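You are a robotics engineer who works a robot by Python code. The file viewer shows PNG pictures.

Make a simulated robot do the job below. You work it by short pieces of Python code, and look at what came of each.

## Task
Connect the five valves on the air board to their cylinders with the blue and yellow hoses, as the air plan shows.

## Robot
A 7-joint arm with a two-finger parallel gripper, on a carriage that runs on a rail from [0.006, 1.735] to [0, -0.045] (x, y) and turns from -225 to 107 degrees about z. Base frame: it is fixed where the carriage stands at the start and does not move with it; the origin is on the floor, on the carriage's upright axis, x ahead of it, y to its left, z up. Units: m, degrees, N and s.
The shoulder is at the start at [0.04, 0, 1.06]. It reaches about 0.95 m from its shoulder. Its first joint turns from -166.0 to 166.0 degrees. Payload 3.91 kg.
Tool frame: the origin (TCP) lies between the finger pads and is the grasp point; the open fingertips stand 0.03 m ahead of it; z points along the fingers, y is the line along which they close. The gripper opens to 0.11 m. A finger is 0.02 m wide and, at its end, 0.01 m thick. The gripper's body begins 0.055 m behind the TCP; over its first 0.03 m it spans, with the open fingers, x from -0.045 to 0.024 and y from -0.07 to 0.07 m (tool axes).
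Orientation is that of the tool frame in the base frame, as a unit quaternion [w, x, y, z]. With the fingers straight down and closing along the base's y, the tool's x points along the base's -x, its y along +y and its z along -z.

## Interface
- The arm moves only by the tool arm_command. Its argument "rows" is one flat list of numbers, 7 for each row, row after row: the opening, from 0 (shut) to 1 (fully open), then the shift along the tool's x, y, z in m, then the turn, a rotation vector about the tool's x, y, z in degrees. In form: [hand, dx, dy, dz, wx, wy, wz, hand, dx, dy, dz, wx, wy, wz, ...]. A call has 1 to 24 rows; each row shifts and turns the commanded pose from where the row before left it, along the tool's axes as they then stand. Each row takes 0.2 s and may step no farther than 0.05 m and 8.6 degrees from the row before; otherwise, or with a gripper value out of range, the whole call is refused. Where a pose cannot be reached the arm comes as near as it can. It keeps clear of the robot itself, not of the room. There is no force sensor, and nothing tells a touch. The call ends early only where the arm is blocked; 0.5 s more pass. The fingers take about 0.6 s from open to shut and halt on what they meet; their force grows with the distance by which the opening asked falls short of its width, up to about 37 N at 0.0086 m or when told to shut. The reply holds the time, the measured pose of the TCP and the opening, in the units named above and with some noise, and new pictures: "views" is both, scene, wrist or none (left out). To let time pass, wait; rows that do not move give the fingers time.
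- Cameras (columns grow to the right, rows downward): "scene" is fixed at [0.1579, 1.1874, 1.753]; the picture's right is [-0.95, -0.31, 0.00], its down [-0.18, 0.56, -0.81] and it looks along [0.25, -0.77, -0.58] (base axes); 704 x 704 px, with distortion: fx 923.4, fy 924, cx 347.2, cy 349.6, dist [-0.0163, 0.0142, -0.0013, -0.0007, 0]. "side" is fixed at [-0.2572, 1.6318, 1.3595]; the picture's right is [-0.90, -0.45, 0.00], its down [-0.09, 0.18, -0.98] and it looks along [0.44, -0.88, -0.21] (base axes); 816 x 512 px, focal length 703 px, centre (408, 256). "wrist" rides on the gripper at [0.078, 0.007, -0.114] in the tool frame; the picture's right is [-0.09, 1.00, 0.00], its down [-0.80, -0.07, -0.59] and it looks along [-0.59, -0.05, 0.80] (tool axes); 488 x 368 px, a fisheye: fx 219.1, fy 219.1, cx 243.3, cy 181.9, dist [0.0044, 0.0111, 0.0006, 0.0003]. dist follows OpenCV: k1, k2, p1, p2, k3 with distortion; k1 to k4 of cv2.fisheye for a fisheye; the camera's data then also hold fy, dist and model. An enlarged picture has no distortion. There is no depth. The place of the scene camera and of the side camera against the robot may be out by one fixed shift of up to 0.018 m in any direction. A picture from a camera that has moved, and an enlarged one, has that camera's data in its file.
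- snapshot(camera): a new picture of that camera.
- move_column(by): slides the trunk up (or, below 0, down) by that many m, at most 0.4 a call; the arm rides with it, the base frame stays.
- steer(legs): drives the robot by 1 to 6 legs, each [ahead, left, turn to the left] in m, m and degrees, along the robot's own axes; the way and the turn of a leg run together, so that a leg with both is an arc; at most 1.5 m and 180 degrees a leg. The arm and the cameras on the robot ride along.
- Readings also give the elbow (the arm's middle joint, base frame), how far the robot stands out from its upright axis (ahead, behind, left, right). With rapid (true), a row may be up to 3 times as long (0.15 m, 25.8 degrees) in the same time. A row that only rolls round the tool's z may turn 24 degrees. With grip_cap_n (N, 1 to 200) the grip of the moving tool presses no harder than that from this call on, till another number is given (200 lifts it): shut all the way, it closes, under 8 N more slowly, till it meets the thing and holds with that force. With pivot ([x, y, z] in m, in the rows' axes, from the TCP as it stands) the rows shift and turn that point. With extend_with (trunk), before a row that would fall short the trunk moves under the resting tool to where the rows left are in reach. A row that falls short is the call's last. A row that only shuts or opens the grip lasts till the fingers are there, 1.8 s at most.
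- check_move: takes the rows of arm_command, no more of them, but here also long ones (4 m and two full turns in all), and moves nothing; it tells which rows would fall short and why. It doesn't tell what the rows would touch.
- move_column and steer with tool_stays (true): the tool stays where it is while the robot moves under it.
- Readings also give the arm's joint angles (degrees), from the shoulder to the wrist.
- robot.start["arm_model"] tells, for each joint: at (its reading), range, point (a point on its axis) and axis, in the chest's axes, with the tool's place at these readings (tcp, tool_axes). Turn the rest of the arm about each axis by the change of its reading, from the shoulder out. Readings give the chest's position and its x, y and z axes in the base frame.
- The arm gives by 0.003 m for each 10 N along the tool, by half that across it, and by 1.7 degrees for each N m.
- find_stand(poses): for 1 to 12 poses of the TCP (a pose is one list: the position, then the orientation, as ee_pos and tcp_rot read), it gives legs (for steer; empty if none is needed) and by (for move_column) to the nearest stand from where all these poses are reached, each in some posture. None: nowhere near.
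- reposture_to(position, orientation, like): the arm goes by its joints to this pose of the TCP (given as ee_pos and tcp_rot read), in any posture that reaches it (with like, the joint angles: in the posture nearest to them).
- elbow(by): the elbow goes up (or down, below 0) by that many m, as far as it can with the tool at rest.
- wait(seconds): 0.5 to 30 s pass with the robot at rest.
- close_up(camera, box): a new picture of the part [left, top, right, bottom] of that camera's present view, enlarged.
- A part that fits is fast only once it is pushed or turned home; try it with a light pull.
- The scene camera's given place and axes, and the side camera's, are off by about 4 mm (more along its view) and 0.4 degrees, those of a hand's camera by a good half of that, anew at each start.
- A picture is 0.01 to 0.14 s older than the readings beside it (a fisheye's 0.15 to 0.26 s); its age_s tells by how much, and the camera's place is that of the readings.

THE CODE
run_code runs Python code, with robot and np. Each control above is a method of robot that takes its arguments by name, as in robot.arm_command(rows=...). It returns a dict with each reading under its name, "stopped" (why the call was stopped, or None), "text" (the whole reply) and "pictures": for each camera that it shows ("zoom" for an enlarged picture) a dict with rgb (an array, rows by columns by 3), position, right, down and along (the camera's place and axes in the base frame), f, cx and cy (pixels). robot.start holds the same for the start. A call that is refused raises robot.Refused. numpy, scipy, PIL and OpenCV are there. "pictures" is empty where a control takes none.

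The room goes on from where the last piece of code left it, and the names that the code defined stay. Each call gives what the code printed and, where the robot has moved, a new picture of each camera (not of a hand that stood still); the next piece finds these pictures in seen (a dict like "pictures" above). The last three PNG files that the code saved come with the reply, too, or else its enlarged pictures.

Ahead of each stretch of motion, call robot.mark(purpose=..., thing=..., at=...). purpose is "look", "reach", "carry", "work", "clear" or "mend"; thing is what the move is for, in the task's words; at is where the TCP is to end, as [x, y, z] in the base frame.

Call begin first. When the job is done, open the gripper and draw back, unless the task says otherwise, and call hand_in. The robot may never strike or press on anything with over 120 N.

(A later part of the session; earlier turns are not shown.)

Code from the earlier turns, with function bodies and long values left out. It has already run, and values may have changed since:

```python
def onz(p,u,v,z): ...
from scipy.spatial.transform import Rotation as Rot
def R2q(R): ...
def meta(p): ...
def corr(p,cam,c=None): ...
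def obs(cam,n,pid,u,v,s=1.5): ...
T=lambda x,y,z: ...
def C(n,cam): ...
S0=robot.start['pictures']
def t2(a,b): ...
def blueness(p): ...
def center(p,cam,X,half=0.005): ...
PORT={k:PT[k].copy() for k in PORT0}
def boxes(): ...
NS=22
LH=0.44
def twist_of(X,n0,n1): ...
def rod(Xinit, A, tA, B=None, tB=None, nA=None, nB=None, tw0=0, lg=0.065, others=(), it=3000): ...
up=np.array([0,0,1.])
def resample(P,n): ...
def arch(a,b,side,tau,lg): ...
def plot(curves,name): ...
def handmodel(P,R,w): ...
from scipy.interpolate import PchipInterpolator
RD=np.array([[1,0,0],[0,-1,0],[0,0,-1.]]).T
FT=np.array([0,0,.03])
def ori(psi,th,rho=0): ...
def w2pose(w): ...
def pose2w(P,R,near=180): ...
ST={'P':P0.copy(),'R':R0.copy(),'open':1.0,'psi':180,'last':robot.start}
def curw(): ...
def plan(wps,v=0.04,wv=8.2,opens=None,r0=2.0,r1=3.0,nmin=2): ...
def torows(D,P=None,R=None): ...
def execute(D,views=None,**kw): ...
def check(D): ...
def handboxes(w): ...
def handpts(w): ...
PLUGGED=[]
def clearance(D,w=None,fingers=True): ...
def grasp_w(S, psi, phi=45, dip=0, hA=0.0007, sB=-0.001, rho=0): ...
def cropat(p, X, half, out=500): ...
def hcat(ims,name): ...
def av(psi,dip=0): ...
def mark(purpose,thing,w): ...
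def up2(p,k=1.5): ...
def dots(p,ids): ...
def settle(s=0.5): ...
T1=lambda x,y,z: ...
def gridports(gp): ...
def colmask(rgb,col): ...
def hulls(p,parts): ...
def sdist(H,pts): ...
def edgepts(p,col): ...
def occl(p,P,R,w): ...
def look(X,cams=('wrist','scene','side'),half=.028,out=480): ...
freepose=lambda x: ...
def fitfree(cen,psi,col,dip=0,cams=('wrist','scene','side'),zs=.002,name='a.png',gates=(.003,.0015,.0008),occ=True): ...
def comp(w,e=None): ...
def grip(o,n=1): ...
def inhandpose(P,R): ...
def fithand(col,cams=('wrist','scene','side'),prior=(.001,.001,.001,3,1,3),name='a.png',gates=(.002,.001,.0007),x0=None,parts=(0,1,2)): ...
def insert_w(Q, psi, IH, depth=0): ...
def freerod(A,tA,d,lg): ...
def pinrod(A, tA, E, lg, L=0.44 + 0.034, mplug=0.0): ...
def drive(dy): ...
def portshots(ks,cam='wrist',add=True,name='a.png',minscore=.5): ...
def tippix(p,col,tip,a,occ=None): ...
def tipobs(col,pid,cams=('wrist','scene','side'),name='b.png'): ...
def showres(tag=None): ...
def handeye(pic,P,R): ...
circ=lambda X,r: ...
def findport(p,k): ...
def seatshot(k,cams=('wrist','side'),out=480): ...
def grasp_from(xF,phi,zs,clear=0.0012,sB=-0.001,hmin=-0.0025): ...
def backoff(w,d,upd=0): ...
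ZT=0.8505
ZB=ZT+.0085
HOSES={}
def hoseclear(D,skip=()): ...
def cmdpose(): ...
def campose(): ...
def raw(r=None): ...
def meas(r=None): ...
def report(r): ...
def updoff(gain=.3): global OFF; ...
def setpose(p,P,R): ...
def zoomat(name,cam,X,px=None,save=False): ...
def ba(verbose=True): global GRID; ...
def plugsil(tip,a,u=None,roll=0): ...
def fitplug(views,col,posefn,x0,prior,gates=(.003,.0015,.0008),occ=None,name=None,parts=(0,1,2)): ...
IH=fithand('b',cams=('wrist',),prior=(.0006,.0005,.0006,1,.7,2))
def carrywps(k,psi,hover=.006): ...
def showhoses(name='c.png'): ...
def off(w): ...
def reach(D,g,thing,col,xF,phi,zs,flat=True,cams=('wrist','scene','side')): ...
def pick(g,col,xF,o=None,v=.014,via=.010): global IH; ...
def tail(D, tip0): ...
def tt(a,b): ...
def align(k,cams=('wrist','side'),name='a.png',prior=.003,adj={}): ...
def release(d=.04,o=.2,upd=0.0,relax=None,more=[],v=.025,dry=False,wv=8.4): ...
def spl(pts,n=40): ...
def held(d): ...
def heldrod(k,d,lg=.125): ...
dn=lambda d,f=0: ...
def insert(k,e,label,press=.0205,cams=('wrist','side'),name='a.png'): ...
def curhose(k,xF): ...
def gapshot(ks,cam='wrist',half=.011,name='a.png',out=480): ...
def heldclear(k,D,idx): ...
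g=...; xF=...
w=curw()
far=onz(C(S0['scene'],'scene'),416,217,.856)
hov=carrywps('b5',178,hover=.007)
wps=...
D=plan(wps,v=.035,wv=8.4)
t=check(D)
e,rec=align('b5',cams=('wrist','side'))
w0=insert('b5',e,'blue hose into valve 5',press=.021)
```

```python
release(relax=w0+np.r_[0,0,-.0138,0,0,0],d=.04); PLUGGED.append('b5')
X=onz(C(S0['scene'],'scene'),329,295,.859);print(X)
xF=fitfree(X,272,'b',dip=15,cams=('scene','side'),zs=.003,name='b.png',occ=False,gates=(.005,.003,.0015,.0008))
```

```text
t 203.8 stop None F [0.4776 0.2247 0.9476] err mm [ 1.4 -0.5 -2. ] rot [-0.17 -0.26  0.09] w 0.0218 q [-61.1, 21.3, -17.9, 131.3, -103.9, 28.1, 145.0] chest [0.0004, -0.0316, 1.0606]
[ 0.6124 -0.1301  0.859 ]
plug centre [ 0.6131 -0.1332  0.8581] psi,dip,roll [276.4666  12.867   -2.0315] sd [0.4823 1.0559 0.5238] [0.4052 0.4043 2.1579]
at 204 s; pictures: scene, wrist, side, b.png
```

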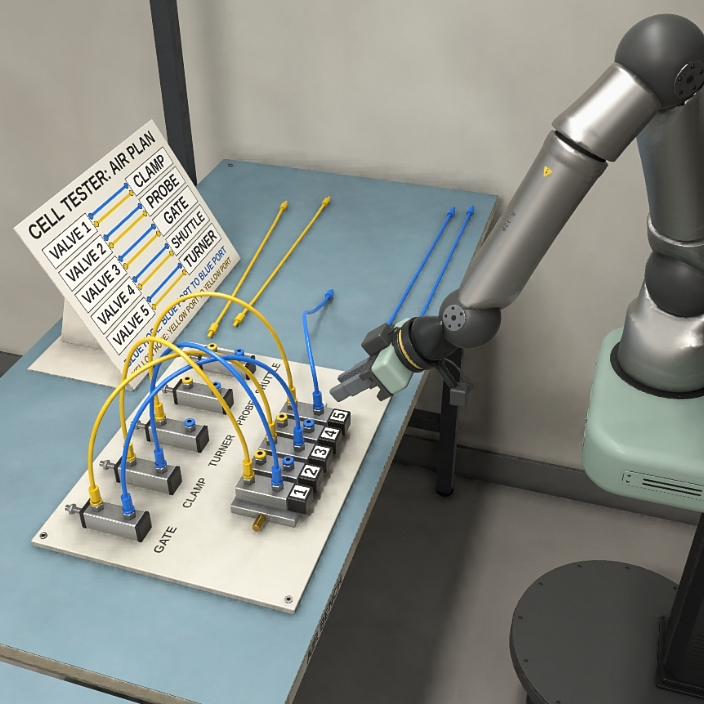

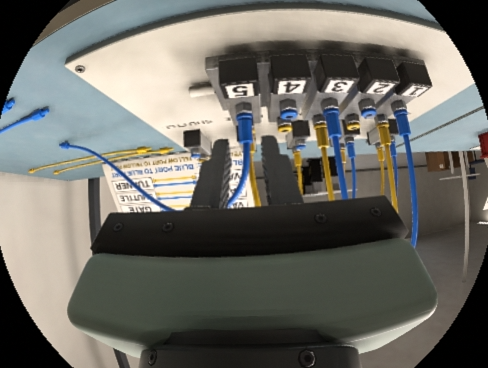

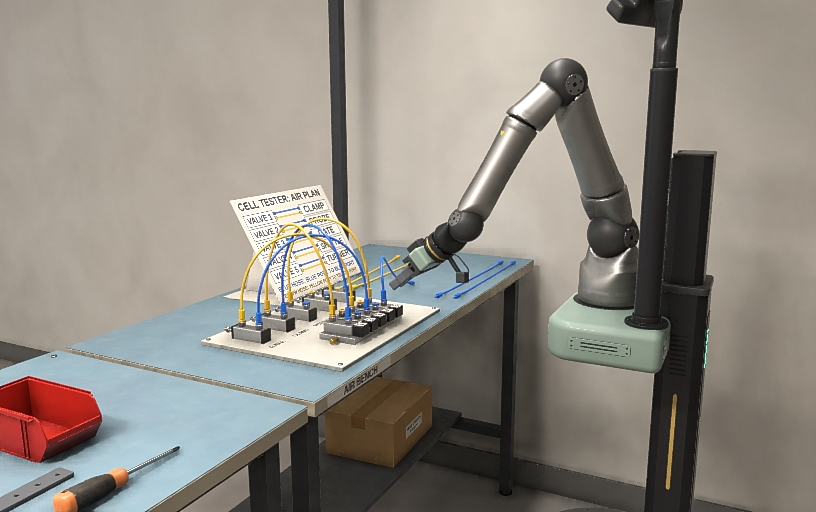

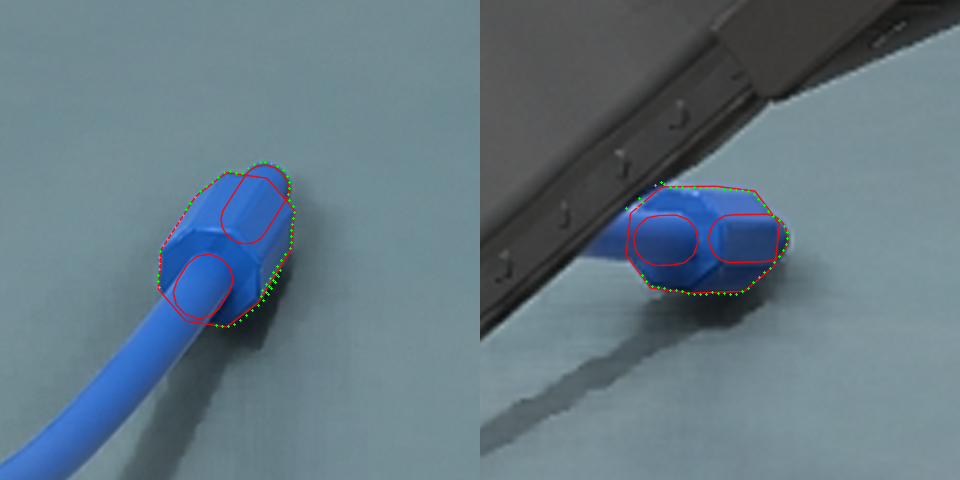

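```python
def curhose2(k,xF):
    A=PORT[k]+up*.021;B=xF[:3]-av(xF[3],xF[4])*.01;a=av(xF[3],xF[4]);s=np.linspace(0,1,100)[:,None]
    for kk in np.arange(.01,.6,.003):
        Pp,L=resample((1-s)**3*A+3*(1-s)**2*s*(A+up*kk)+3*(1-s)*s*s*(B-a*kk)+s**3*B,25)
        if L>LH: break
    return Pp
HOSES['cur']=curhose2('b5',xF); print(HOSES['cur'][::3].round(3))
g=grasp_from(xF,47,ZT,hmin=-.0005); pre=backoff(g,.012,.02); print(g)
w=curw()
wps=[[.468,.17,.975,193,-38,0],[.49,.045,.99,230,-8,0],[.565,-.075,.955,265,20,0],pre+np.r_[-.004,.005,.018,0,0,0],pre]
D=plan(wps,v=.04,wv=8.3); t=check(D); print(len(D),t,clearance(D),hoseclear(D))
showhoses()
assert 'every row' in t and min([v[0] for v in hoseclear(D[:-1]).values()]+[99])>15
xF,_=reach(D,g,'blue hose free end','b',xF,47,ZT,flat=False); g=grasp_from(xF,47,ZT,hmin=-.0005); print(g)
```

```text
[[ 0.509  0.223  0.931]
 [ 0.514  0.212  0.984]
 [ 0.534  0.166  0.997]
 [ 0.552  0.118  0.977]
 [ 0.567  0.071  0.952]
 [ 0.581  0.025  0.925]
 [ 0.594 -0.022  0.9  ]
 [ 0.604 -0.072  0.877]
 [ 0.612 -0.124  0.86 ]]
hA -0.5
[  0.6133  -0.1349   0.858  276.4666  30.133    0.    ]
19 every row is in reach {'fingers': (32.9, 18), 'body': (93.1, 18), 'cam': (151.8, 0)} {'curf': (21, 18)}
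t 208.8 stop None F [ 0.6149 -0.1289  0.8863] err mm [ 2.4  0.  -2.1] rot [-0.09  0.01 -0.17] w 0.0218 q [10.2, 43.0, 17.7, 93.4, -53.2, 56.8, -58.5] chest [-0.0003, -0.0317, 1.0605]
t 209.3 stop None F [ 0.6149 -0.129   0.8867] err mm [ 2.3 -0.1 -1.7] rot [-0.   -0.06 -0.15] w 0.0218 q [10.2, 43.0, 17.7, 93.5, -53.2, 56.8, -58.4] chest [-0.0003, -0.0317, 1.0605]
OFF [ 1.63 -0.77 -1.66] [-0.09 -0.08 -0.07] cam [ 2.2 -0.6 -1.7]
plug centre [ 0.6139 -0.1354  0.8571] psi,dip,roll [276.6752  12.8937  -1.6027] sd [0.2001 0.2929 0.2746] [0.2465 0.3812 1.6608]
hA -0.9
hA -0.5
[  0.6141  -0.1371   0.8571 276.6752  30.1063   0.    ]
at 209 s; pictures: scene, wrist, side, c.png, b.png
```

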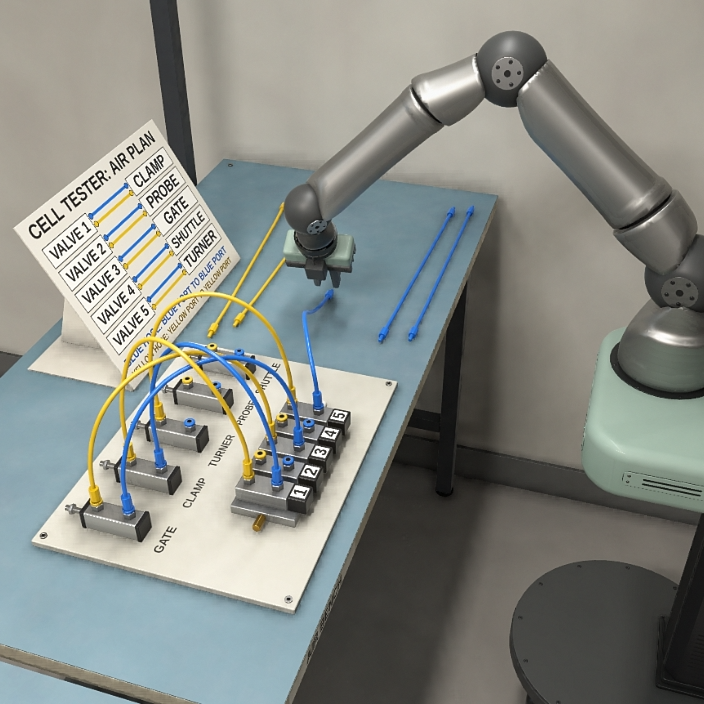

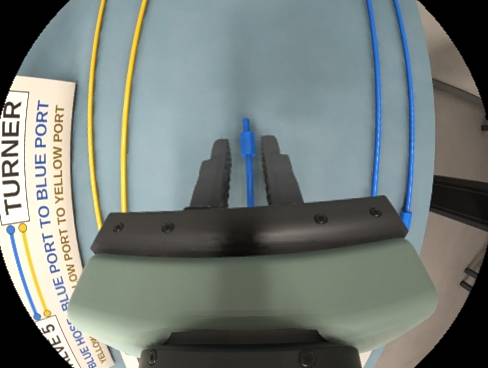

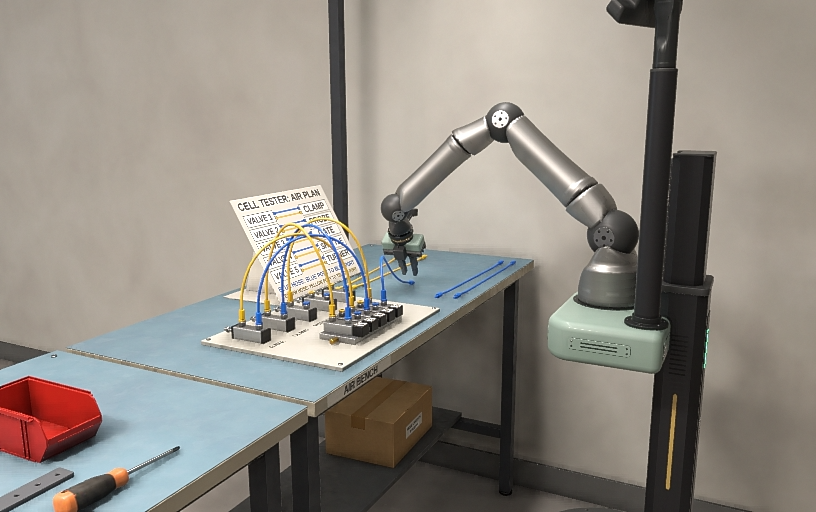

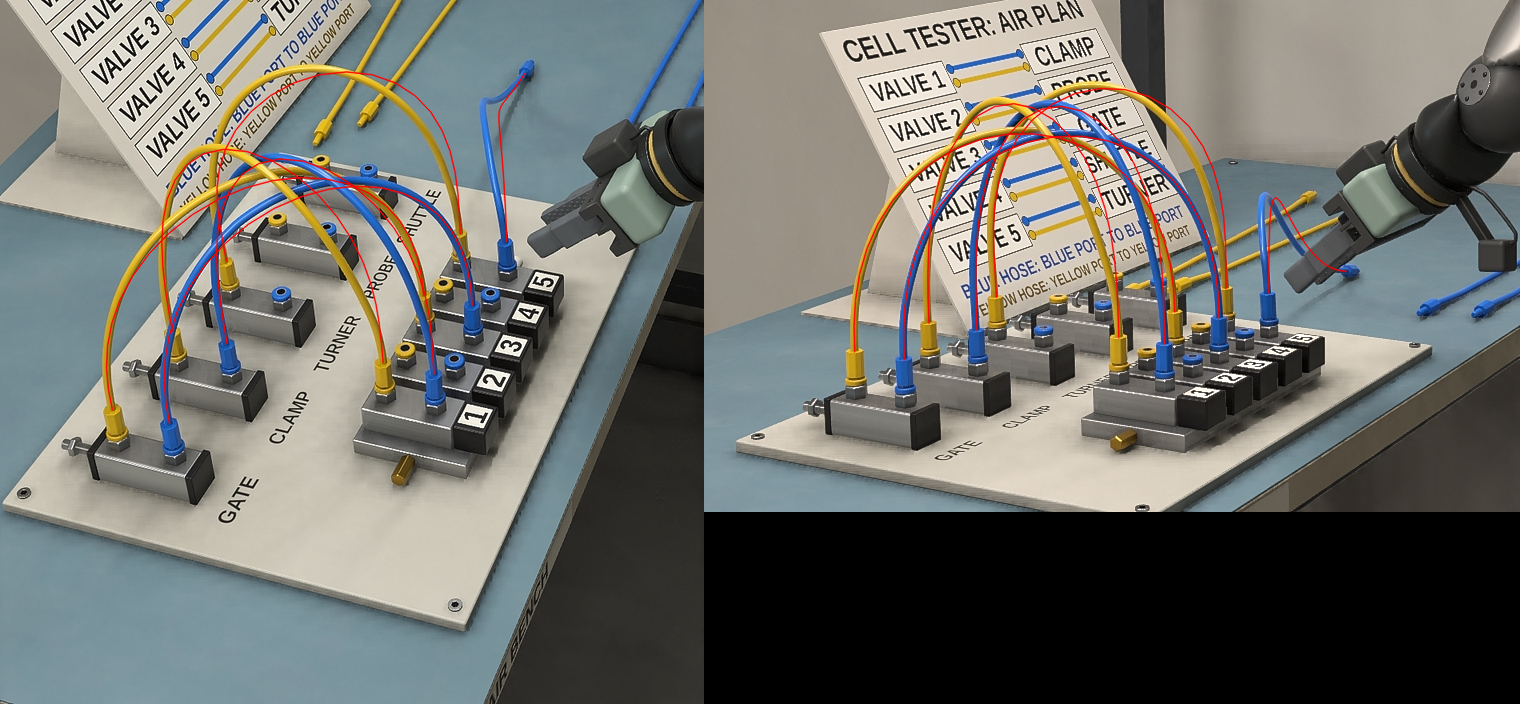

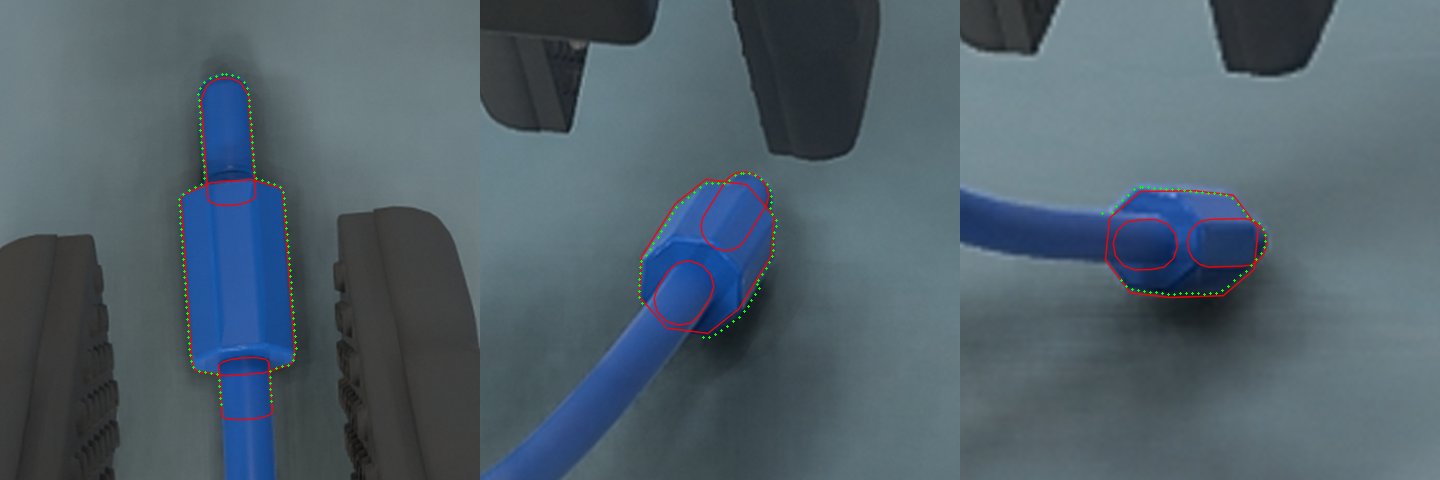

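```python
g[2]+=.0006; g[:3]-=av(g[3])*.0004; pick(g,'b',xF); del HOSES['cur']
w=curw()
for psi in (268,280):
    hov=carrywps('bT',psi,hover=.007)
    wps=[w+np.r_[.002,.01,.035,0,-8,0],[.64,-.025,.965,276,-8,0],[.668,.13,.995,psi,-36,0],hov+np.r_[0,-.03,.036,0,0,0],hov+np.r_[0,0,.015,0,0,0],hov]
    D=plan(wps,v=.036,wv=8.3); print(psi,len(D),check(D),clearance(D[3:]),hoseclear(D))
    heldclear('b5',D,[6,9,12,14,len(D)-1])
```

```text
t 210.9 stop None F [ 0.6151 -0.1362  0.8582] err mm [ 2.6 -0.3 -1.2] rot [-0.12 -0.16  0.25] w 0.0106 q [9.9, 45.6, 16.3, 93.8, -55.1, 53.9, -56.8] chest [-0.0003, -0.0317, 1.0605]
t 211.4 stop None F [ 0.6151 -0.1362  0.8582] err mm [ 2.6 -0.3 -1.2] rot [-0.12 -0.16  0.25] w 0.0106 q [9.9, 45.6, 16.3, 93.8, -55.1, 53.9, -56.8] chest [-0.0003, -0.0317, 1.0605]
OFF [ 1.82 -0.7  -1.67] [-0.09 -0.09 -0.02] cam [ 2.7 -0.7 -2.4]
expected [-1.4161  0.2226 29.8226] [46.8972  0.      0.    ]
in hand [-1.2267 -0.1271 29.8022] [47.5165  0.6831 -0.0015] sd [0.2756 0.0904 0.5112] [0.867  0.2542 1.9961] tip [ 0.6168 -0.1588  0.8522] axis [ 0.1017 -0.9718 -0.2126]
268 17 every row is in reach {'fingers': (24.2, 13), 'body': (65.5, 13), 'cam': (46.9, 13)} {'yTf': (26, 15), 'yTb': (26, 14)}
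(6, 41, [0.611, 0.164, 1.105], {'yT': 21})
(9, 43, [0.603, 0.211, 1.133], {})
(12, 33, [0.574, 0.234, 1.134], {'yT': 25})
(14, 30, [0.591, 0.261, 1.12], {'yT': 2})
(16, 32, [0.586, 0.261, 1.109], {'yT': 6})
280 17 every row is in reach {'fingers': (24.2, 13), 'body': (71.1, 13), 'cam': (46.6, 13)} {'yTf': (22, 15), 'yTb': (33, 15)}
(6, 41, [0.607, 0.163, 1.106], {'yT': 24})
(9, 43, [0.599, 0.209, 1.134], {})
(12, 35, [0.574, 0.234, 1.134], {'yT': 25})
(14, 31, [0.591, 0.261, 1.12], {'yT': 2})
(16, 33, [0.586, 0.261, 1.109], {'yT': 6})
at 211 s; pictures: scene, wrist, side, a.png
```

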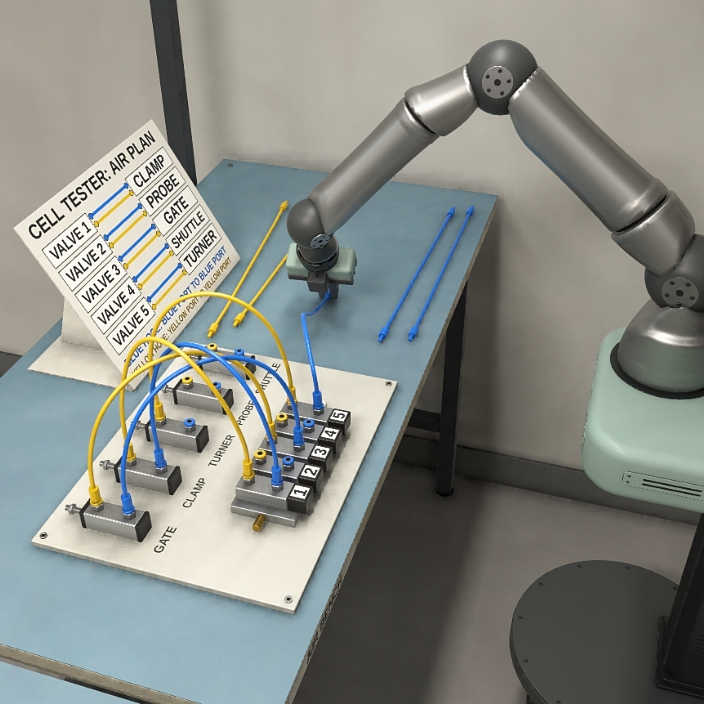

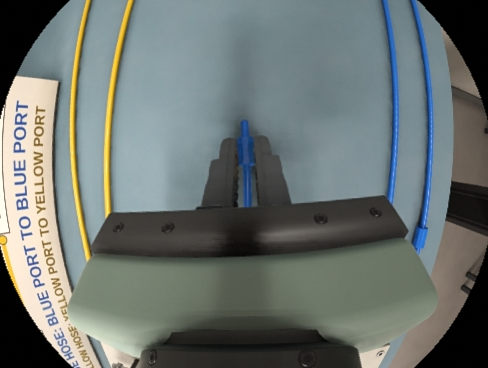

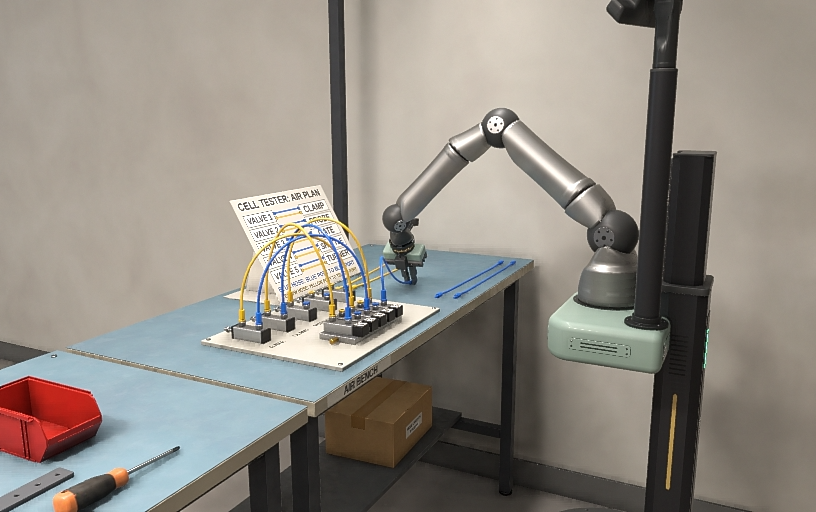

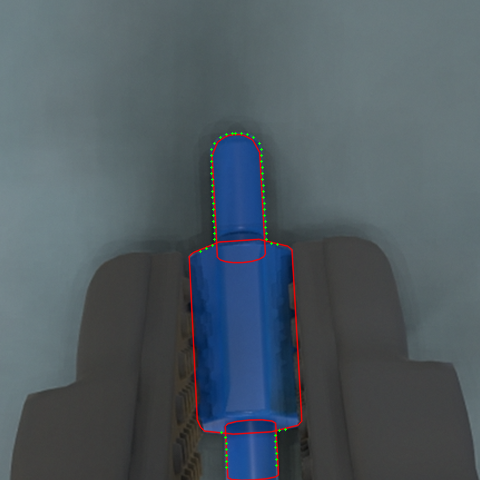

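```python
psi=277
hov=carrywps('bT',psi,hover=.007)
wps=[w+np.r_[.002,.01,.035,0,-8,0],[.64,-.025,.965,276,-8,0],[.668,.13,.995,psi,-36,0],hov+np.r_[0,-.03,.036,0,0,0],hov+np.r_[0,0,.015,0,0,0],hov]
D=plan(wps,v=.034,wv=8.3); t=check(D); print(len(D),t); assert 'every row' in t
mark('carry','blue hose free end',hov);execute(D);settle();updoff()
e,rec=align('bT',cams=('wrist','side','scene'))
```

```text
18 every row is in reach
t 215.3 stop None F [0.6722 0.3023 0.9316] err mm [ 0.4  0.2 -2. ] rot [-0.28 -0.38 -0.2 ] w 0.0106 q [9.7, 67.9, 53.4, 62.5, -1.6, 53.6, -83.0] chest [0.0, -0.0329, 1.0607]
t 215.9 stop None F [0.672  0.302  0.9321] err mm [ 0.2 -0.1 -1.6] rot [-0.33 -0.28 -0.24] w 0.0106 q [9.7, 67.9, 53.4, 62.5, -1.6, 53.7, -83.0] chest [-0.0001, -0.0329, 1.0607]
OFF [ 1.41 -0.62 -1.72] [-0.16 -0.13 -0.07] cam [ 1.1 -1.1 -2.5]
wrist port [0.05 0.99] 0.80 tip [-0.15 -0.34] -0.08
side port [-0.2  -0.34] 0.68 tip [ 0.46 -0.15] 0.04
scene port [-0.03  0.09] 0.96 tip [0.68 1.96] -0.12
predicted port-tip [ 0.2793  0.041  -6.8726] measured [ 0.0131  1.4727 -6.1465] sd [0.1254 0.2942 0.2096] res [ 0.1 -0.2 -0.2  0.4  0.4 -0.4]
at 216 s; pictures: scene, wrist, side, a.png
```

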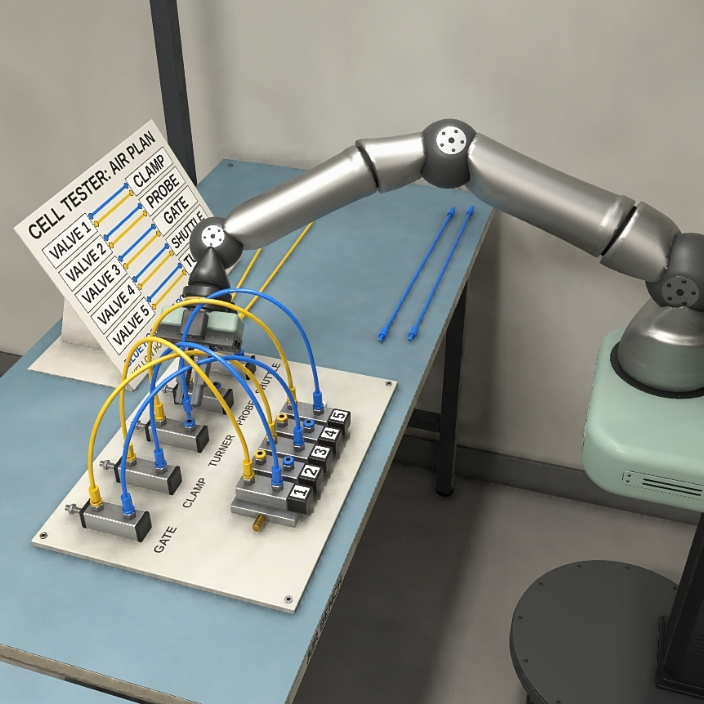

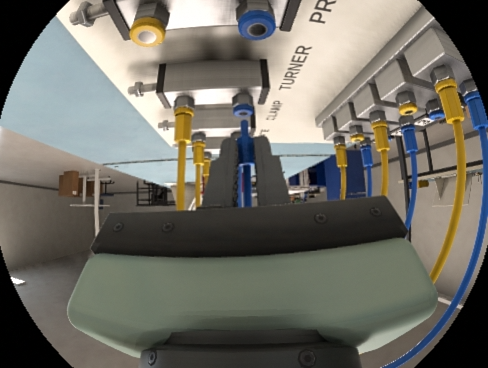

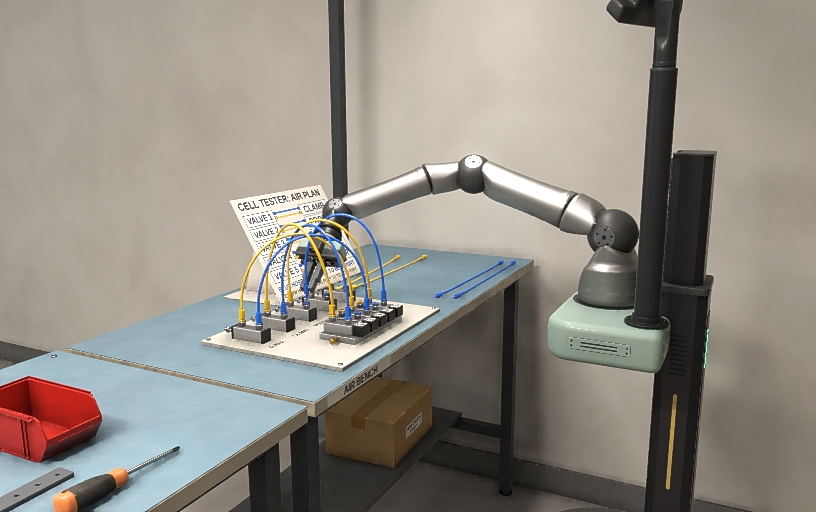

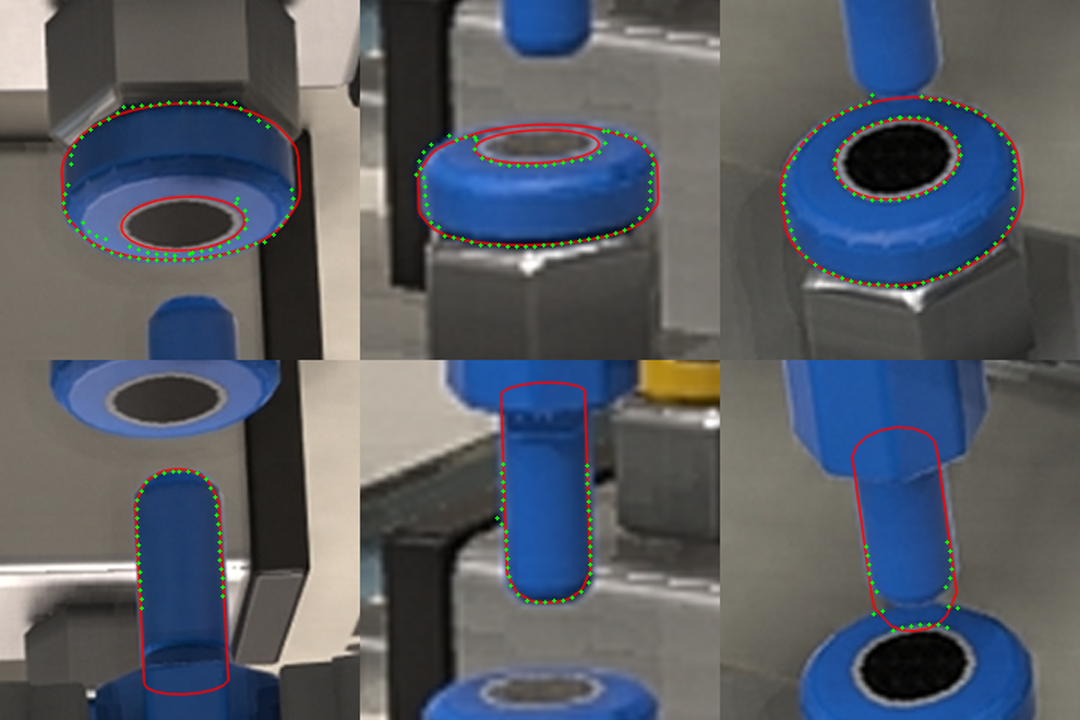

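```python
e[1]=.0013
w0=insert('bT',e,'blue hose into turner',press=.021)
```

```text
t 217.0 stop None F [0.6736 0.3035 0.922 ] err mm [1.8 0.1 1.4] rot [ 0.08 -0.36 -0.2 ] w 0.0106 q [9.7, 68.9, 53.3, 62.5, -1.7, 52.9, -83.7] chest [-0.0003, -0.033, 1.0608]
t 218.5 stop None F [0.6724 0.3031 0.9131] err mm [ 0.5  0.1 -3.2] rot [-0.29 -0.32 -0.35] w 0.0106 q [9.5, 69.4, 52.8, 62.6, -1.9, 52.6, -83.8] chest [0.0003, -0.0326, 1.0604]
t 219.0 stop None F [0.6722 0.303  0.9132] err mm [ 0.4  0.  -3.2] rot [-0.73 -0.19 -0.11] w 0.0106 q [9.3, 69.3, 52.7, 62.5, -2.0, 52.7, -83.7] chest [0.0003, -0.0327, 1.0606]
pull deflection mm -1.2
at 219 s; pictures: scene, wrist, side, a.png
```

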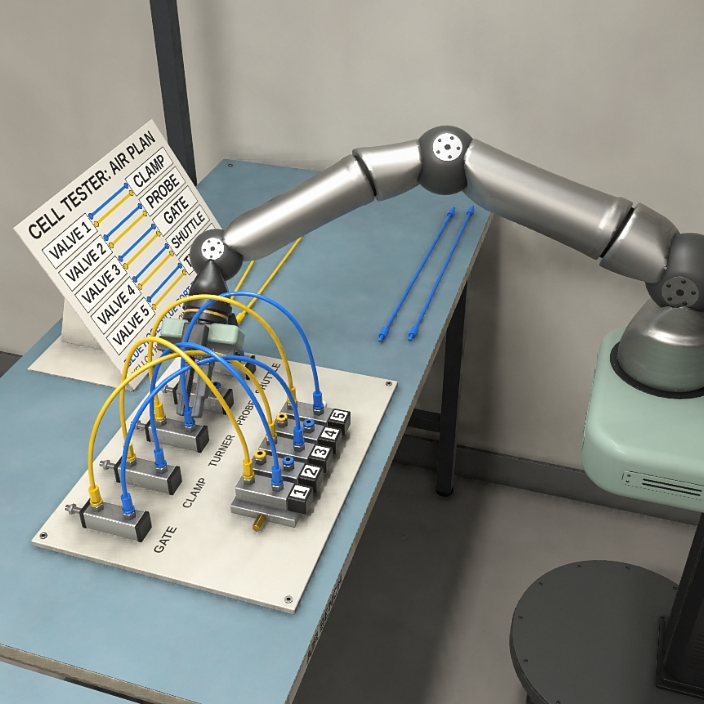

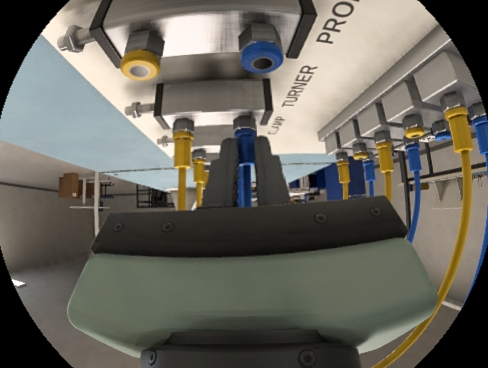

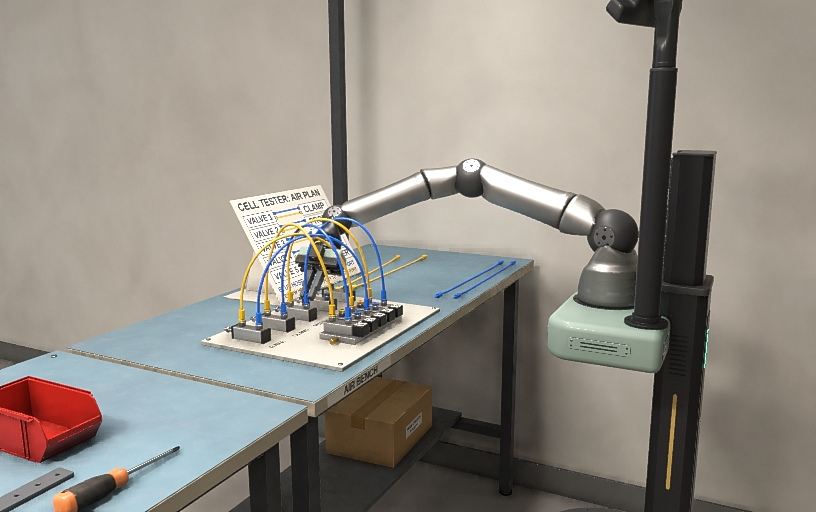

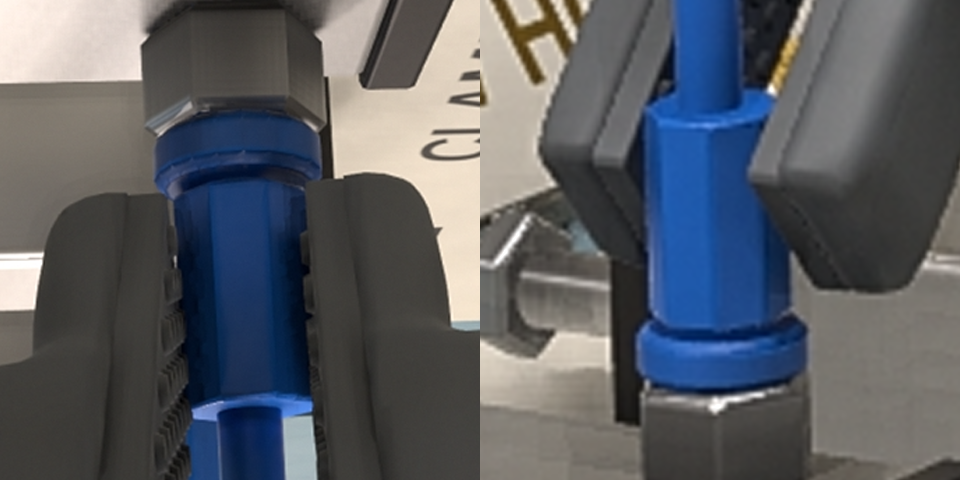

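```python
import time
print(LH, NS); print(np.array(handboxes(.012)).round(3)); print(np.array(boxes()).round(3)); print(FT)
def planfrom(w,wps,o=0,**kw):
    sv=dict(ST);ST['P'],ST['R']=w2pose(w);ST['psi']=w[3];ST['open']=o
    try: return plan(wps,**kw)
    finally: ST.update(sv)
NSG=20; LP=.034
PAR=dict(lg=.125,gj=.75,mu=.8,muh=.5,mmax=9.,mp=.12,damp=3.,ks=0.)
def mkrod(c,aA=None,aB=None):
    # c: hose centre line from the back of plug A to the back of plug B
    c=resample(np.array(c,float),NSG-1)[0];tA=c[0]-c[1] if aA is None else aA;tB=c[-1]-c[-2] if aB is None else aB
    return np.vstack([c[0]+tA/np.linalg.norm(tA)*LP,c,c[-1]+tB/np.linalg.norm(tB)*LP])
def boxsdf(p,B):
    c=(B[:,0::2]+B[:,1::2])/2;h=(B[:,1::2]-B[:,0::2])/2;q=p[:,None]-c;d=np.abs(q)-h;o=np.maximum(d,0);no=np.linalg.norm(o,axis=2)
    sd=no+np.minimum(d.max(2),0);j=sd.argmin(1);i=np.arange(len(p));d=d[i,j];o=o[i,j];no=no[i,j];sg=np.sign(q[i,j])
    n=np.where(no[:,None]>1e-9,o/np.maximum(no,1e-9)[:,None],np.eye(3)[d.argmax(1)])*sg
    return sd[i,j],n,j
def crs(a,b): return np.stack([a[...,1]*b[...,2]-a[...,2]*b[...,1],a[...,2]*b[...,0]-a[...,0]*b[...,2],a[...,0]*b[...,1]-a[...,1]*b[...,0]],-1)
def simulate(S,D=None,hold=None,IH_=None,extra=.8,par=None,dt=.001,rec=.2,handon=True):
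    # S: dict X (R,N+1,3), fix (R,2) bool, tw (R,), names. hold=(rod,end)
    p=dict(PAR);p.update(par or {});X=S['X'].copy();fix=S['fix'].copy();tw=S['tw'].copy();R_,N1,_=X.shape;N=N1-1
    h=LH/(N-2);L0=np.r_[LP,[h]*(N-2),LP];lv=np.r_[h/2,[h]*(N-3),h/2];EI=p['lg']**3*9.81;GJ=EI*p['gj']/LH
    m=np.r_[p['mp']*.4,p['mp']*.6+h/2,[h]*(N-3),p['mp']*.6+h/2,p['mp']*.4];rad=np.r_[.003,.006,[.003]*(N-3),.006,.003]
    if hold: fix[hold]=True
    W=np.tile(1/m,(R_,1));W[fix[:,0],:2]=0;W[fix[:,1],-2:]=0;free=~fix.all(1)
    V=np.zeros_like(X);anch=X[...,:2].copy();SB=np.array(boxes());SB=SB[SB[:,5]>.865]
    T=(len(D)-1)*.2 if D is not None else 0;ns=int((T+extra)/dt);out=[];info=[]
    if D is not None:
        sp=PchipInterpolator(np.arange(len(D))*.2,D) if len(D)>1 else (lambda t:np.repeat(D,len(t),0))
        Wt=sp(np.minimum(np.arange(ns+1)*dt,T));Rt=Rot.from_euler('ZYX',Wt[:,3:6]*[1,-1,1],degrees=True).as_matrix()@RD;Pt=Wt[:,:3]-Rt@FT
        if hold:
            ih=IH if IH_ is None else IH_;ph=np.radians(ih[3]);a_=np.array([np.sin(ph),0,np.cos(ph)]);At=Rt@a_;Ct=Pt+Rt@ih[:3]
            spin=np.r_[0,(Rot.from_matrix(Rt[1:]@Rt[:-1].transpose(0,2,1)).as_rotvec()*At[1:]).sum(1)]
    fr=np.array([1/6,.5,5/6]);rid=np.repeat(np.arange(R_),N);sid=np.tile(np.arange(N),R_);n0=rid*N1+sid;srad=np.where((sid==0)|(sid==N-1),.0055,.003)
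    ii=np.arange(N);kc=h*450**2;hmax=0;cmax=0
    for st in range(ns):
        e=X[:,1:]-X[:,:-1];l=np.linalg.norm(e,axis=2);t=e/l[...,None];cs=np.clip((t[:,:-1]*t[:,1:]).sum(2),-1,1);ph=np.arccos(cs)
        k=(EI/lv*np.where(ph>1e-4,ph/np.maximum(np.sin(ph),1e-6),1))[...,None];G=np.zeros_like(t);G[:,:-1]-=k*t[:,1:];G[:,1:]-=k*t[:,:-1]
        kb=2*crs(t[:,:-1],t[:,1:])/(1+cs)[...,None];K=np.zeros_like(t);K[:,:-1]+=kb/2;K[:,1:]+=kb/2
        G+=(GJ*tw)[:,None,None]*K;G=(G-(G*t).sum(2)[...,None]*t)/l[...,None]
        F=np.zeros_like(X);F[:,1:]-=G;F[:,:-1]+=G;F[...,2]-=m*9.81;F-=p['damp']*m[:,None]*V
        lap=V[:,2:]-2*V[:,1:-1]+V[:,:-2];cd=.6;F[:,2:]-=cd*lap;F[:,:-2]-=cd*lap;F[:,1:-1]+=2*cd*lap
        fl=np.where((X[...,0]>.431)&(X[...,0]<.791),ZT+(ZB-ZT)*np.clip((X[...,1]-.068)/.008,0,1),np.where(X[...,0]<.40,0,ZT))
        pen=fl+rad-X[...,2];Nn=np.maximum(0,np.where(pen>0,m*(400**2*pen-300*V[...,2]),0));F[...,2]+=Nn
        ft=-m[:,None]*(300**2*(X[...,:2]-anch)+200*V[...,:2]);nf=np.linalg.norm(ft,axis=2)+1e-12;sc=np.minimum(1,p['mu']*Nn/nf);F[...,:2]+=ft*sc[...,None]
        anch=X[...,:2]+(anch-X[...,:2])*sc[...,None]
        Xf=X.reshape(-1,3);Vf=V.reshape(-1,3);Ff=F.reshape(-1,3);ef=e.reshape(-1,3)
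        if st%20==0:
            mid=Xf[n0]+ef/2;dd=np.linalg.norm(mid[:,None]-mid,axis=2);I,J=np.nonzero((dd<.045)&(rid[:,None]<rid))
            live=(W.reshape(-1)[n0]+W.reshape(-1)[n0+1])>0;kp=live[I]|live[J];I,J=I[kp],J[kp]
            sB=np.nonzero(live&((boxsdf(mid,SB)[0]<.03)|(mid[:,0]>.79)))[0];sH=[]
            if D is not None and handon:
                HB=np.array(handboxes(max(.012,Wt[st,6]*.11)));near=boxsdf((mid-Pt[st])@Rt[st],HB)[0]<.035
                if hold: near&=~((rid==hold[0])&((sid<2) if hold[1]==0 else (sid>N-3)))
                sH=np.nonzero(near&live)[0]
        def push(idx,s,n,pn,vrel,mu,kk=kc):
            vn=(vrel*n).sum(1);fn=np.maximum(0,kk*pn-4*vn*(pn>0))*(pn>0);vt=vrel-vn[:,None]*n
            f=fn[:,None]*n-vt*np.minimum(mu*fn/(np.linalg.norm(vt,axis=1)+1e-9),8)[:,None]
            np.add.at(Ff,n0[idx],f*(1-s)[:,None]);np.add.at(Ff,n0[idx]+1,f*s[:,None]);return f
        vel=lambda idx,s:Vf[n0[idx]]*(1-s)[:,None]+Vf[n0[idx]+1]*s[:,None]
        if len(I):
            d1,d2=ef[I],ef[J];r=Xf[n0[I]]-Xf[n0[J]];a=(d1*d1).sum(1);b=(d1*d2).sum(1);c=(d1*r).sum(1);ee=(d2*d2).sum(1);f_=(d2*r).sum(1)
            s=np.clip((b*f_-c*ee)/(a*ee-b*b+1e-14),0,1);u=np.clip((b*s+f_)/ee,0,1);s=np.clip((b*u-c)/a,0,1)
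            dv=r+d1*s[:,None]-d2*u[:,None];ds=np.linalg.norm(dv,axis=1)+1e-12;pn=srad[I]+srad[J]-ds;q=pn>0
            if q.any():
                f=push(I[q],s[q],dv[q]/ds[q,None],pn[q],vel(I[q],s[q])-vel(J[q],u[q]),p['muh'])
                np.add.at(Ff,n0[J[q]],-f*(1-u[q])[:,None]);np.add.at(Ff,n0[J[q]]+1,-f*u[q][:,None]);cmax=max(cmax,np.linalg.norm(f,axis=1).max())
        if len(sB):
            idx=np.repeat(sB,3);s=np.tile(fr,len(sB));pp=Xf[n0[idx]]+ef[idx]*s[:,None];sd,n,_=boxsdf(pp,SB)
            nr=np.array([-.8785,0,.4777]);s2=np.where(np.abs(pp[:,1])<.212,(pp-[.82,0,.85])@nr,1);n=np.where((s2<sd)[:,None],nr,n);sd=np.minimum(sd,s2);q=sd<.003
            if q.any(): push(idx[q],s[q],n[q],np.minimum(.003-sd[q],.003),vel(idx[q],s[q]),.5,kc/2)
        if len(sH):
            idx=np.repeat(sH,3);s=np.tile(fr,len(sH));pp=Xf[n0[idx]]+ef[idx]*s[:,None];pl=(pp-Pt[st])@Rt[st];sd,n,jb=boxsdf(pl,HB);q=sd<.003
            if q.any():
                vh=(pl[q]@Rt[st+1].T+Pt[st+1]-pp[q])/dt;f=push(idx[q],s[q],n[q]@Rt[st].T,np.minimum(.003-sd[q],.003),vel(idx[q],s[q])-vh,.6,kc/2)
                if st%50==0: info.append((round(st*dt/.2),sorted({(S['names'][r_],int(b_)) for r_,b_ in zip(rid[idx[q]],jb[q])})))
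        V=(V+dt*W[...,None]*F)*(W>0)[...,None];Xn=X+dt*V
        if hold:
            r_,en=hold;bl=min(1,st/100);j0,j1=(0,1) if en==0 else (N,N-1)
            Xn[r_,j0]=X[r_,j0]+(Ct[st+1]+At[st+1]*.024-X[r_,j0])*(bl if bl==1 else .05);Xn[r_,j1]=X[r_,j1]+(Ct[st+1]-At[st+1]*.010-X[r_,j1])*(bl if bl==1 else .05);tw[r_]+=spin[st+1]
        en_=Xn[:,1:]-Xn[:,:-1];Cc=np.linalg.norm(en_,axis=2)-L0;A=np.zeros((R_,N,N));dg=W[:,:-1]+W[:,1:];A[:,ii,ii]=dg+(dg==0);A[:,ii[1:],ii[:-1]]=A[:,ii[:-1],ii[1:]]=-W[:,1:-1]*cs
        lam=np.linalg.solve(A,(Cc*(dg>0))[...,None])*t;dx=np.zeros_like(X);dx[:,1:]-=lam;dx[:,:-1]+=lam;Xn+=dx*W[...,None]
        V=(Xn-X)/dt;de=(Xn[:,1:]-Xn[:,:-1])-e;tw+=((K*de).sum(2)/l).sum(1);tw[free]=np.clip(tw[free],-p['mmax'],p['mmax']);X=Xn
        if (st+1)%int(rec/dt)==0: out.append(X.copy())
    S2=dict(S,X=X,tw=tw,fix=S['fix'].copy());S2['traj']=out;S2['touch']=info;return S2
def flatrod(tip,psi,far):
    A=np.r_[tip,ZT+.006]-av(psi)*LP;B=np.r_[far,ZT+.006];d=(B-A)/np.linalg.norm(B-A);c=A+d*LH*np.linspace(0,1,30)[:,None];c[2:-2,2]=ZT+.003
    return mkrod(c,av(psi),d)
def calib(par):
    res=[]
    for w_,k,psi,wm,tip,ps,far in [(np.r_[.691,.0338,.8581,92.8,43,0],'y5',186,[[.655,.075,.955,122,12,0],[.595,.15,.982,160,-24,0]],(.691,.056),92.8,(.716,-.447)),(np.r_[.5438,.019,.8581,90.5,43,0],'b5',178,[[.535,.065,.95,119,12,0],[.518,.14,.98,155,-24,0]],(.5437,.042),90.5,(.538,-.466))]:
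        hv=carrywps(k,psi,.007);D_=planfrom(w_,[w_+np.r_[-.002,.003,.03,2,-6,0]]+wm+[hv+np.r_[0,-.012,.028,-2,2,0],hv+np.r_[0,0,.015,0,0,0],hv],v=.035,wv=8.3)
        D_=np.vstack([np.r_[w_,0],D_,[D_[-1]]*3]+[D_[-1]-np.r_[0,0,z,0,0,0,0] for z in (.005,.01,.015,.02)])
        S=dict(X=flatrod(tip,ps,far)[None],fix=np.zeros((1,2),bool),tw=np.zeros(1),names=['h']);S=simulate(S,D_,(0,0),par=par,extra=.5)
        x=S['X'][0];a=x[-1]-x[-2];res.append(np.r_[x[-1,:2],np.degrees(np.arctan2(a[1],a[0]))%360,np.degrees(-np.arcsin(a[2]/LP)),x[:,2].max(),np.degrees(S['tw'])].round(3).tolist())
    return res
t0=time.time();print(calib({}),time.time()-t0);print('real: (.727,-.132,288,12.4) (.617,-.159,276.7,12.9)')
```

```text
0.44 22
[[-0.01   0.01   0.006  0.016  0.005  0.03 ]
 [-0.01   0.01  -0.016 -0.006  0.005  0.03 ]
 [-0.011  0.011  0.006  0.022 -0.055  0.005]
 [-0.011  0.011 -0.022 -0.006 -0.055  0.005]
 [-0.024  0.024 -0.062  0.062 -0.105 -0.055]
 [-0.045 -0.024 -0.03   0.03  -0.1   -0.06 ]
 [-0.037  0.037 -0.037  0.037 -0.22  -0.105]
 [ 0.066  0.102 -0.015  0.029 -0.142 -0.104]
 [ 0.03   0.08  -0.005  0.015 -0.145 -0.115]]
[[ 0.4    1.04  -0.63   1.5    0.7    0.85 ]
 [ 0.431  0.791  0.075  0.535  0.8    0.859]
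 [ 0.465  0.565  0.208  0.4    0.8    0.893]
 [ 0.655  0.742  0.463  0.493  0.8    0.886]
 [ 0.655  0.742  0.375  0.405  0.8    0.886]
 [ 0.655  0.742  0.287  0.317  0.8    0.886]
 [ 0.655  0.742  0.199  0.229  0.8    0.886]
 [ 0.655  0.742  0.111  0.141  0.8    0.886]
 [ 0.543  0.557  0.376  0.39   0.8    0.91 ]
 [ 0.543  0.557  0.336  0.35   0.8    0.91 ]
 [ 0.543  0.557  0.296  0.31   0.8    0.91 ]
 [ 0.542  0.556  0.256  0.27   0.8    0.91 ]
 [ 0.542  0.556  0.216  0.23   0.8    0.91 ]
 [ 0.503  0.517  0.376  0.39   0.8    0.91 ]
 [ 0.503  0.517  0.336  0.35   0.8    0.91 ]
 [ 0.503  0.517  0.296  0.31   0.8    0.91 ]
 [ 0.503  0.517  0.256  0.27   0.8    0.91 ]
 [ 0.502  0.516  0.216  0.23   0.8    0.91 ]
 [ 0.713  0.727  0.471  0.485  0.8    0.902]
 [ 0.667  0.681  0.471  0.485  0.8    0.902]
 [ 0.713  0.727  0.383  0.397  0.8    0.902]
 [ 0.667  0.681  0.383  0.397  0.8    0.902]
 [ 0.713  0.727  0.295  0.309  0.8    0.902]
 [ 0.667  0.681  0.295  0.309  0.8    0.902]
 [ 0.712  0.726  0.207  0.221  0.8    0.902]
 [ 0.666  0.68   0.207  0.221  0.8    0.902]
 [ 0.712  0.726  0.119  0.133  0.8    0.902]
 [ 0.666  0.68   0.119  0.133  0.8    0.902]]
[0.   0.   0.03]
[[0.697, -0.151, 282.695, 5.104, 0.989, -43.235], [0.566, -0.174, 268.543, 5.096, 0.989, -47.255]] 5.525750637054443
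real: (.727,-.132,288,12.4) (.617,-.159,276.7,12.9)
at 219 s; pictures: none, as the robot has not moved
```

```python
for par in [dict(lg=.14),dict(gj=1.5),dict(gj=3),dict(lg=.14,gj=1.5),dict(mp=.05),dict(mp=.05,gj=1.5),dict(mu=.4),dict(mu=.4,lg=.14),dict(damp=.5)]:
    print(par,calib(par))
```

```text
{'lg': 0.14} [[0.708, -0.138, 279.136, 13.995, 0.998, -39.464], [0.581, -0.164, 265.024, 13.691, 0.997, -44.256]]
{'gj': 1.5} [[0.697, -0.146, 279.11, 5.052, 0.988, -33.517], [0.567, -0.169, 264.866, 5.041, 0.987, -36.934]]
{'gj': 3} [[0.697, -0.138, 275.578, 5.003, 0.987, -22.576], [0.569, -0.159, 261.007, 4.983, 0.987, -24.919]]
{'lg': 0.14, 'gj': 1.5} [[0.709, -0.133, 275.933, 12.65, 0.996, -31.369], [0.584, -0.158, 261.666, 12.145, 0.996, -35.267]]
{'mp': 0.05} [[0.706, -0.144, 281.732, 5.174, 0.99, -37.958], [0.576, -0.17, 267.465, 5.156, 0.99, -41.742]]
{'mp': 0.05, 'gj': 1.5} [[0.706, -0.139, 278.553, 5.081, 0.989, -28.891], [0.577, -0.164, 264.012, 5.05, 0.988, -31.981]]
{'mu': 0.4} [[0.712, -0.139, 281.142, 5.104, 0.99, -34.865], [0.583, -0.166, 266.735, 5.094, 0.99, -38.293]]
{'mu': 0.4, 'lg': 0.14} [[0.729, -0.123, 280.86, 14.598, 1.0, -32.101], [0.606, -0.154, 266.709, 14.248, 0.999, -36.232]]
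{'damp': 0.5} [[0.698, -0.151, 282.382, 5.118, 0.989, -42.757], [0.567, -0.174, 267.997, 5.094, 0.989, -46.097]]
at 219 s; pictures: none, as the robot has not moved
```

```python
for par in [dict(mu=.4,lg=.14,gj=.4),dict(mu=.33,lg=.138,gj=.4),dict(mu=.3,lg=.135,gj=.5),dict(mu=.3,lg=.135,gj=.25)]:
    print(par,calib(par))
PAR.update(mu=.33,lg=.138,gj=.4)
def fixrod(a,b,lean=0):
    A=PORT[a]+up*.0213;B=PORT[b]+up*.0213;s=np.linspace(0,1,100)[:,None];d=B-A;d[2]=0;n=np.cross(up,d/np.linalg.norm(d))
    for kk in np.arange(.05,.6,.001):
        c=up*kk+n*lean;Pp,L=resample((1-s)**3*A+3*(1-s)**2*s*(A+c)+3*(1-s)*s*s*(B+c)+s**3*B,NSG-1)
        if L>LH+.001: break
    return mkrod(Pp,-up,-up)
names=['bG','yG','yC','bC','yT','bT']
S6=dict(X=np.array([fixrod('b3','bG'),fixrod('y3','yG'),fixrod('y1','yC'),fixrod('b1','bC'),fixrod('y5','yT',.03),fixrod('b5','bT',-.03)]),fix=np.ones((6,2),bool),tw=np.radians([0,0,0,0,0,0.]),names=names)
S6=simulate(S6,extra=1.5)
def showsim(S,name='c.png'):
    global HOSES
    HOSES={n:x[1:-1] for n,x in zip(S['names'],S['X'])};showhoses(name)
showsim(S6)
```

```text
{'mu': 0.4, 'lg': 0.14, 'gj': 0.4} [[0.728, -0.126, 283.234, 15.688, 1.001, -37.452], [0.604, -0.156, 269.151, 15.541, 1.001, -42.126]]
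{'mu': 0.33, 'lg': 0.138, 'gj': 0.4} [[0.733, -0.123, 283.402, 13.036, 0.999, -35.009], [0.609, -0.155, 269.266, 12.9, 0.999, -39.359]]
{'mu': 0.3, 'lg': 0.135, 'gj': 0.5} [[0.734, -0.124, 282.342, 8.709, 0.996, -32.432], [0.609, -0.156, 268.264, 8.564, 0.996, -36.605]]
{'mu': 0.3, 'lg': 0.135, 'gj': 0.25} [[0.733, -0.127, 284.733, 9.327, 0.997, -37.5], [0.608, -0.159, 270.547, 9.151, 0.997, -41.722]]
at 219 s; pictures: c.png
```

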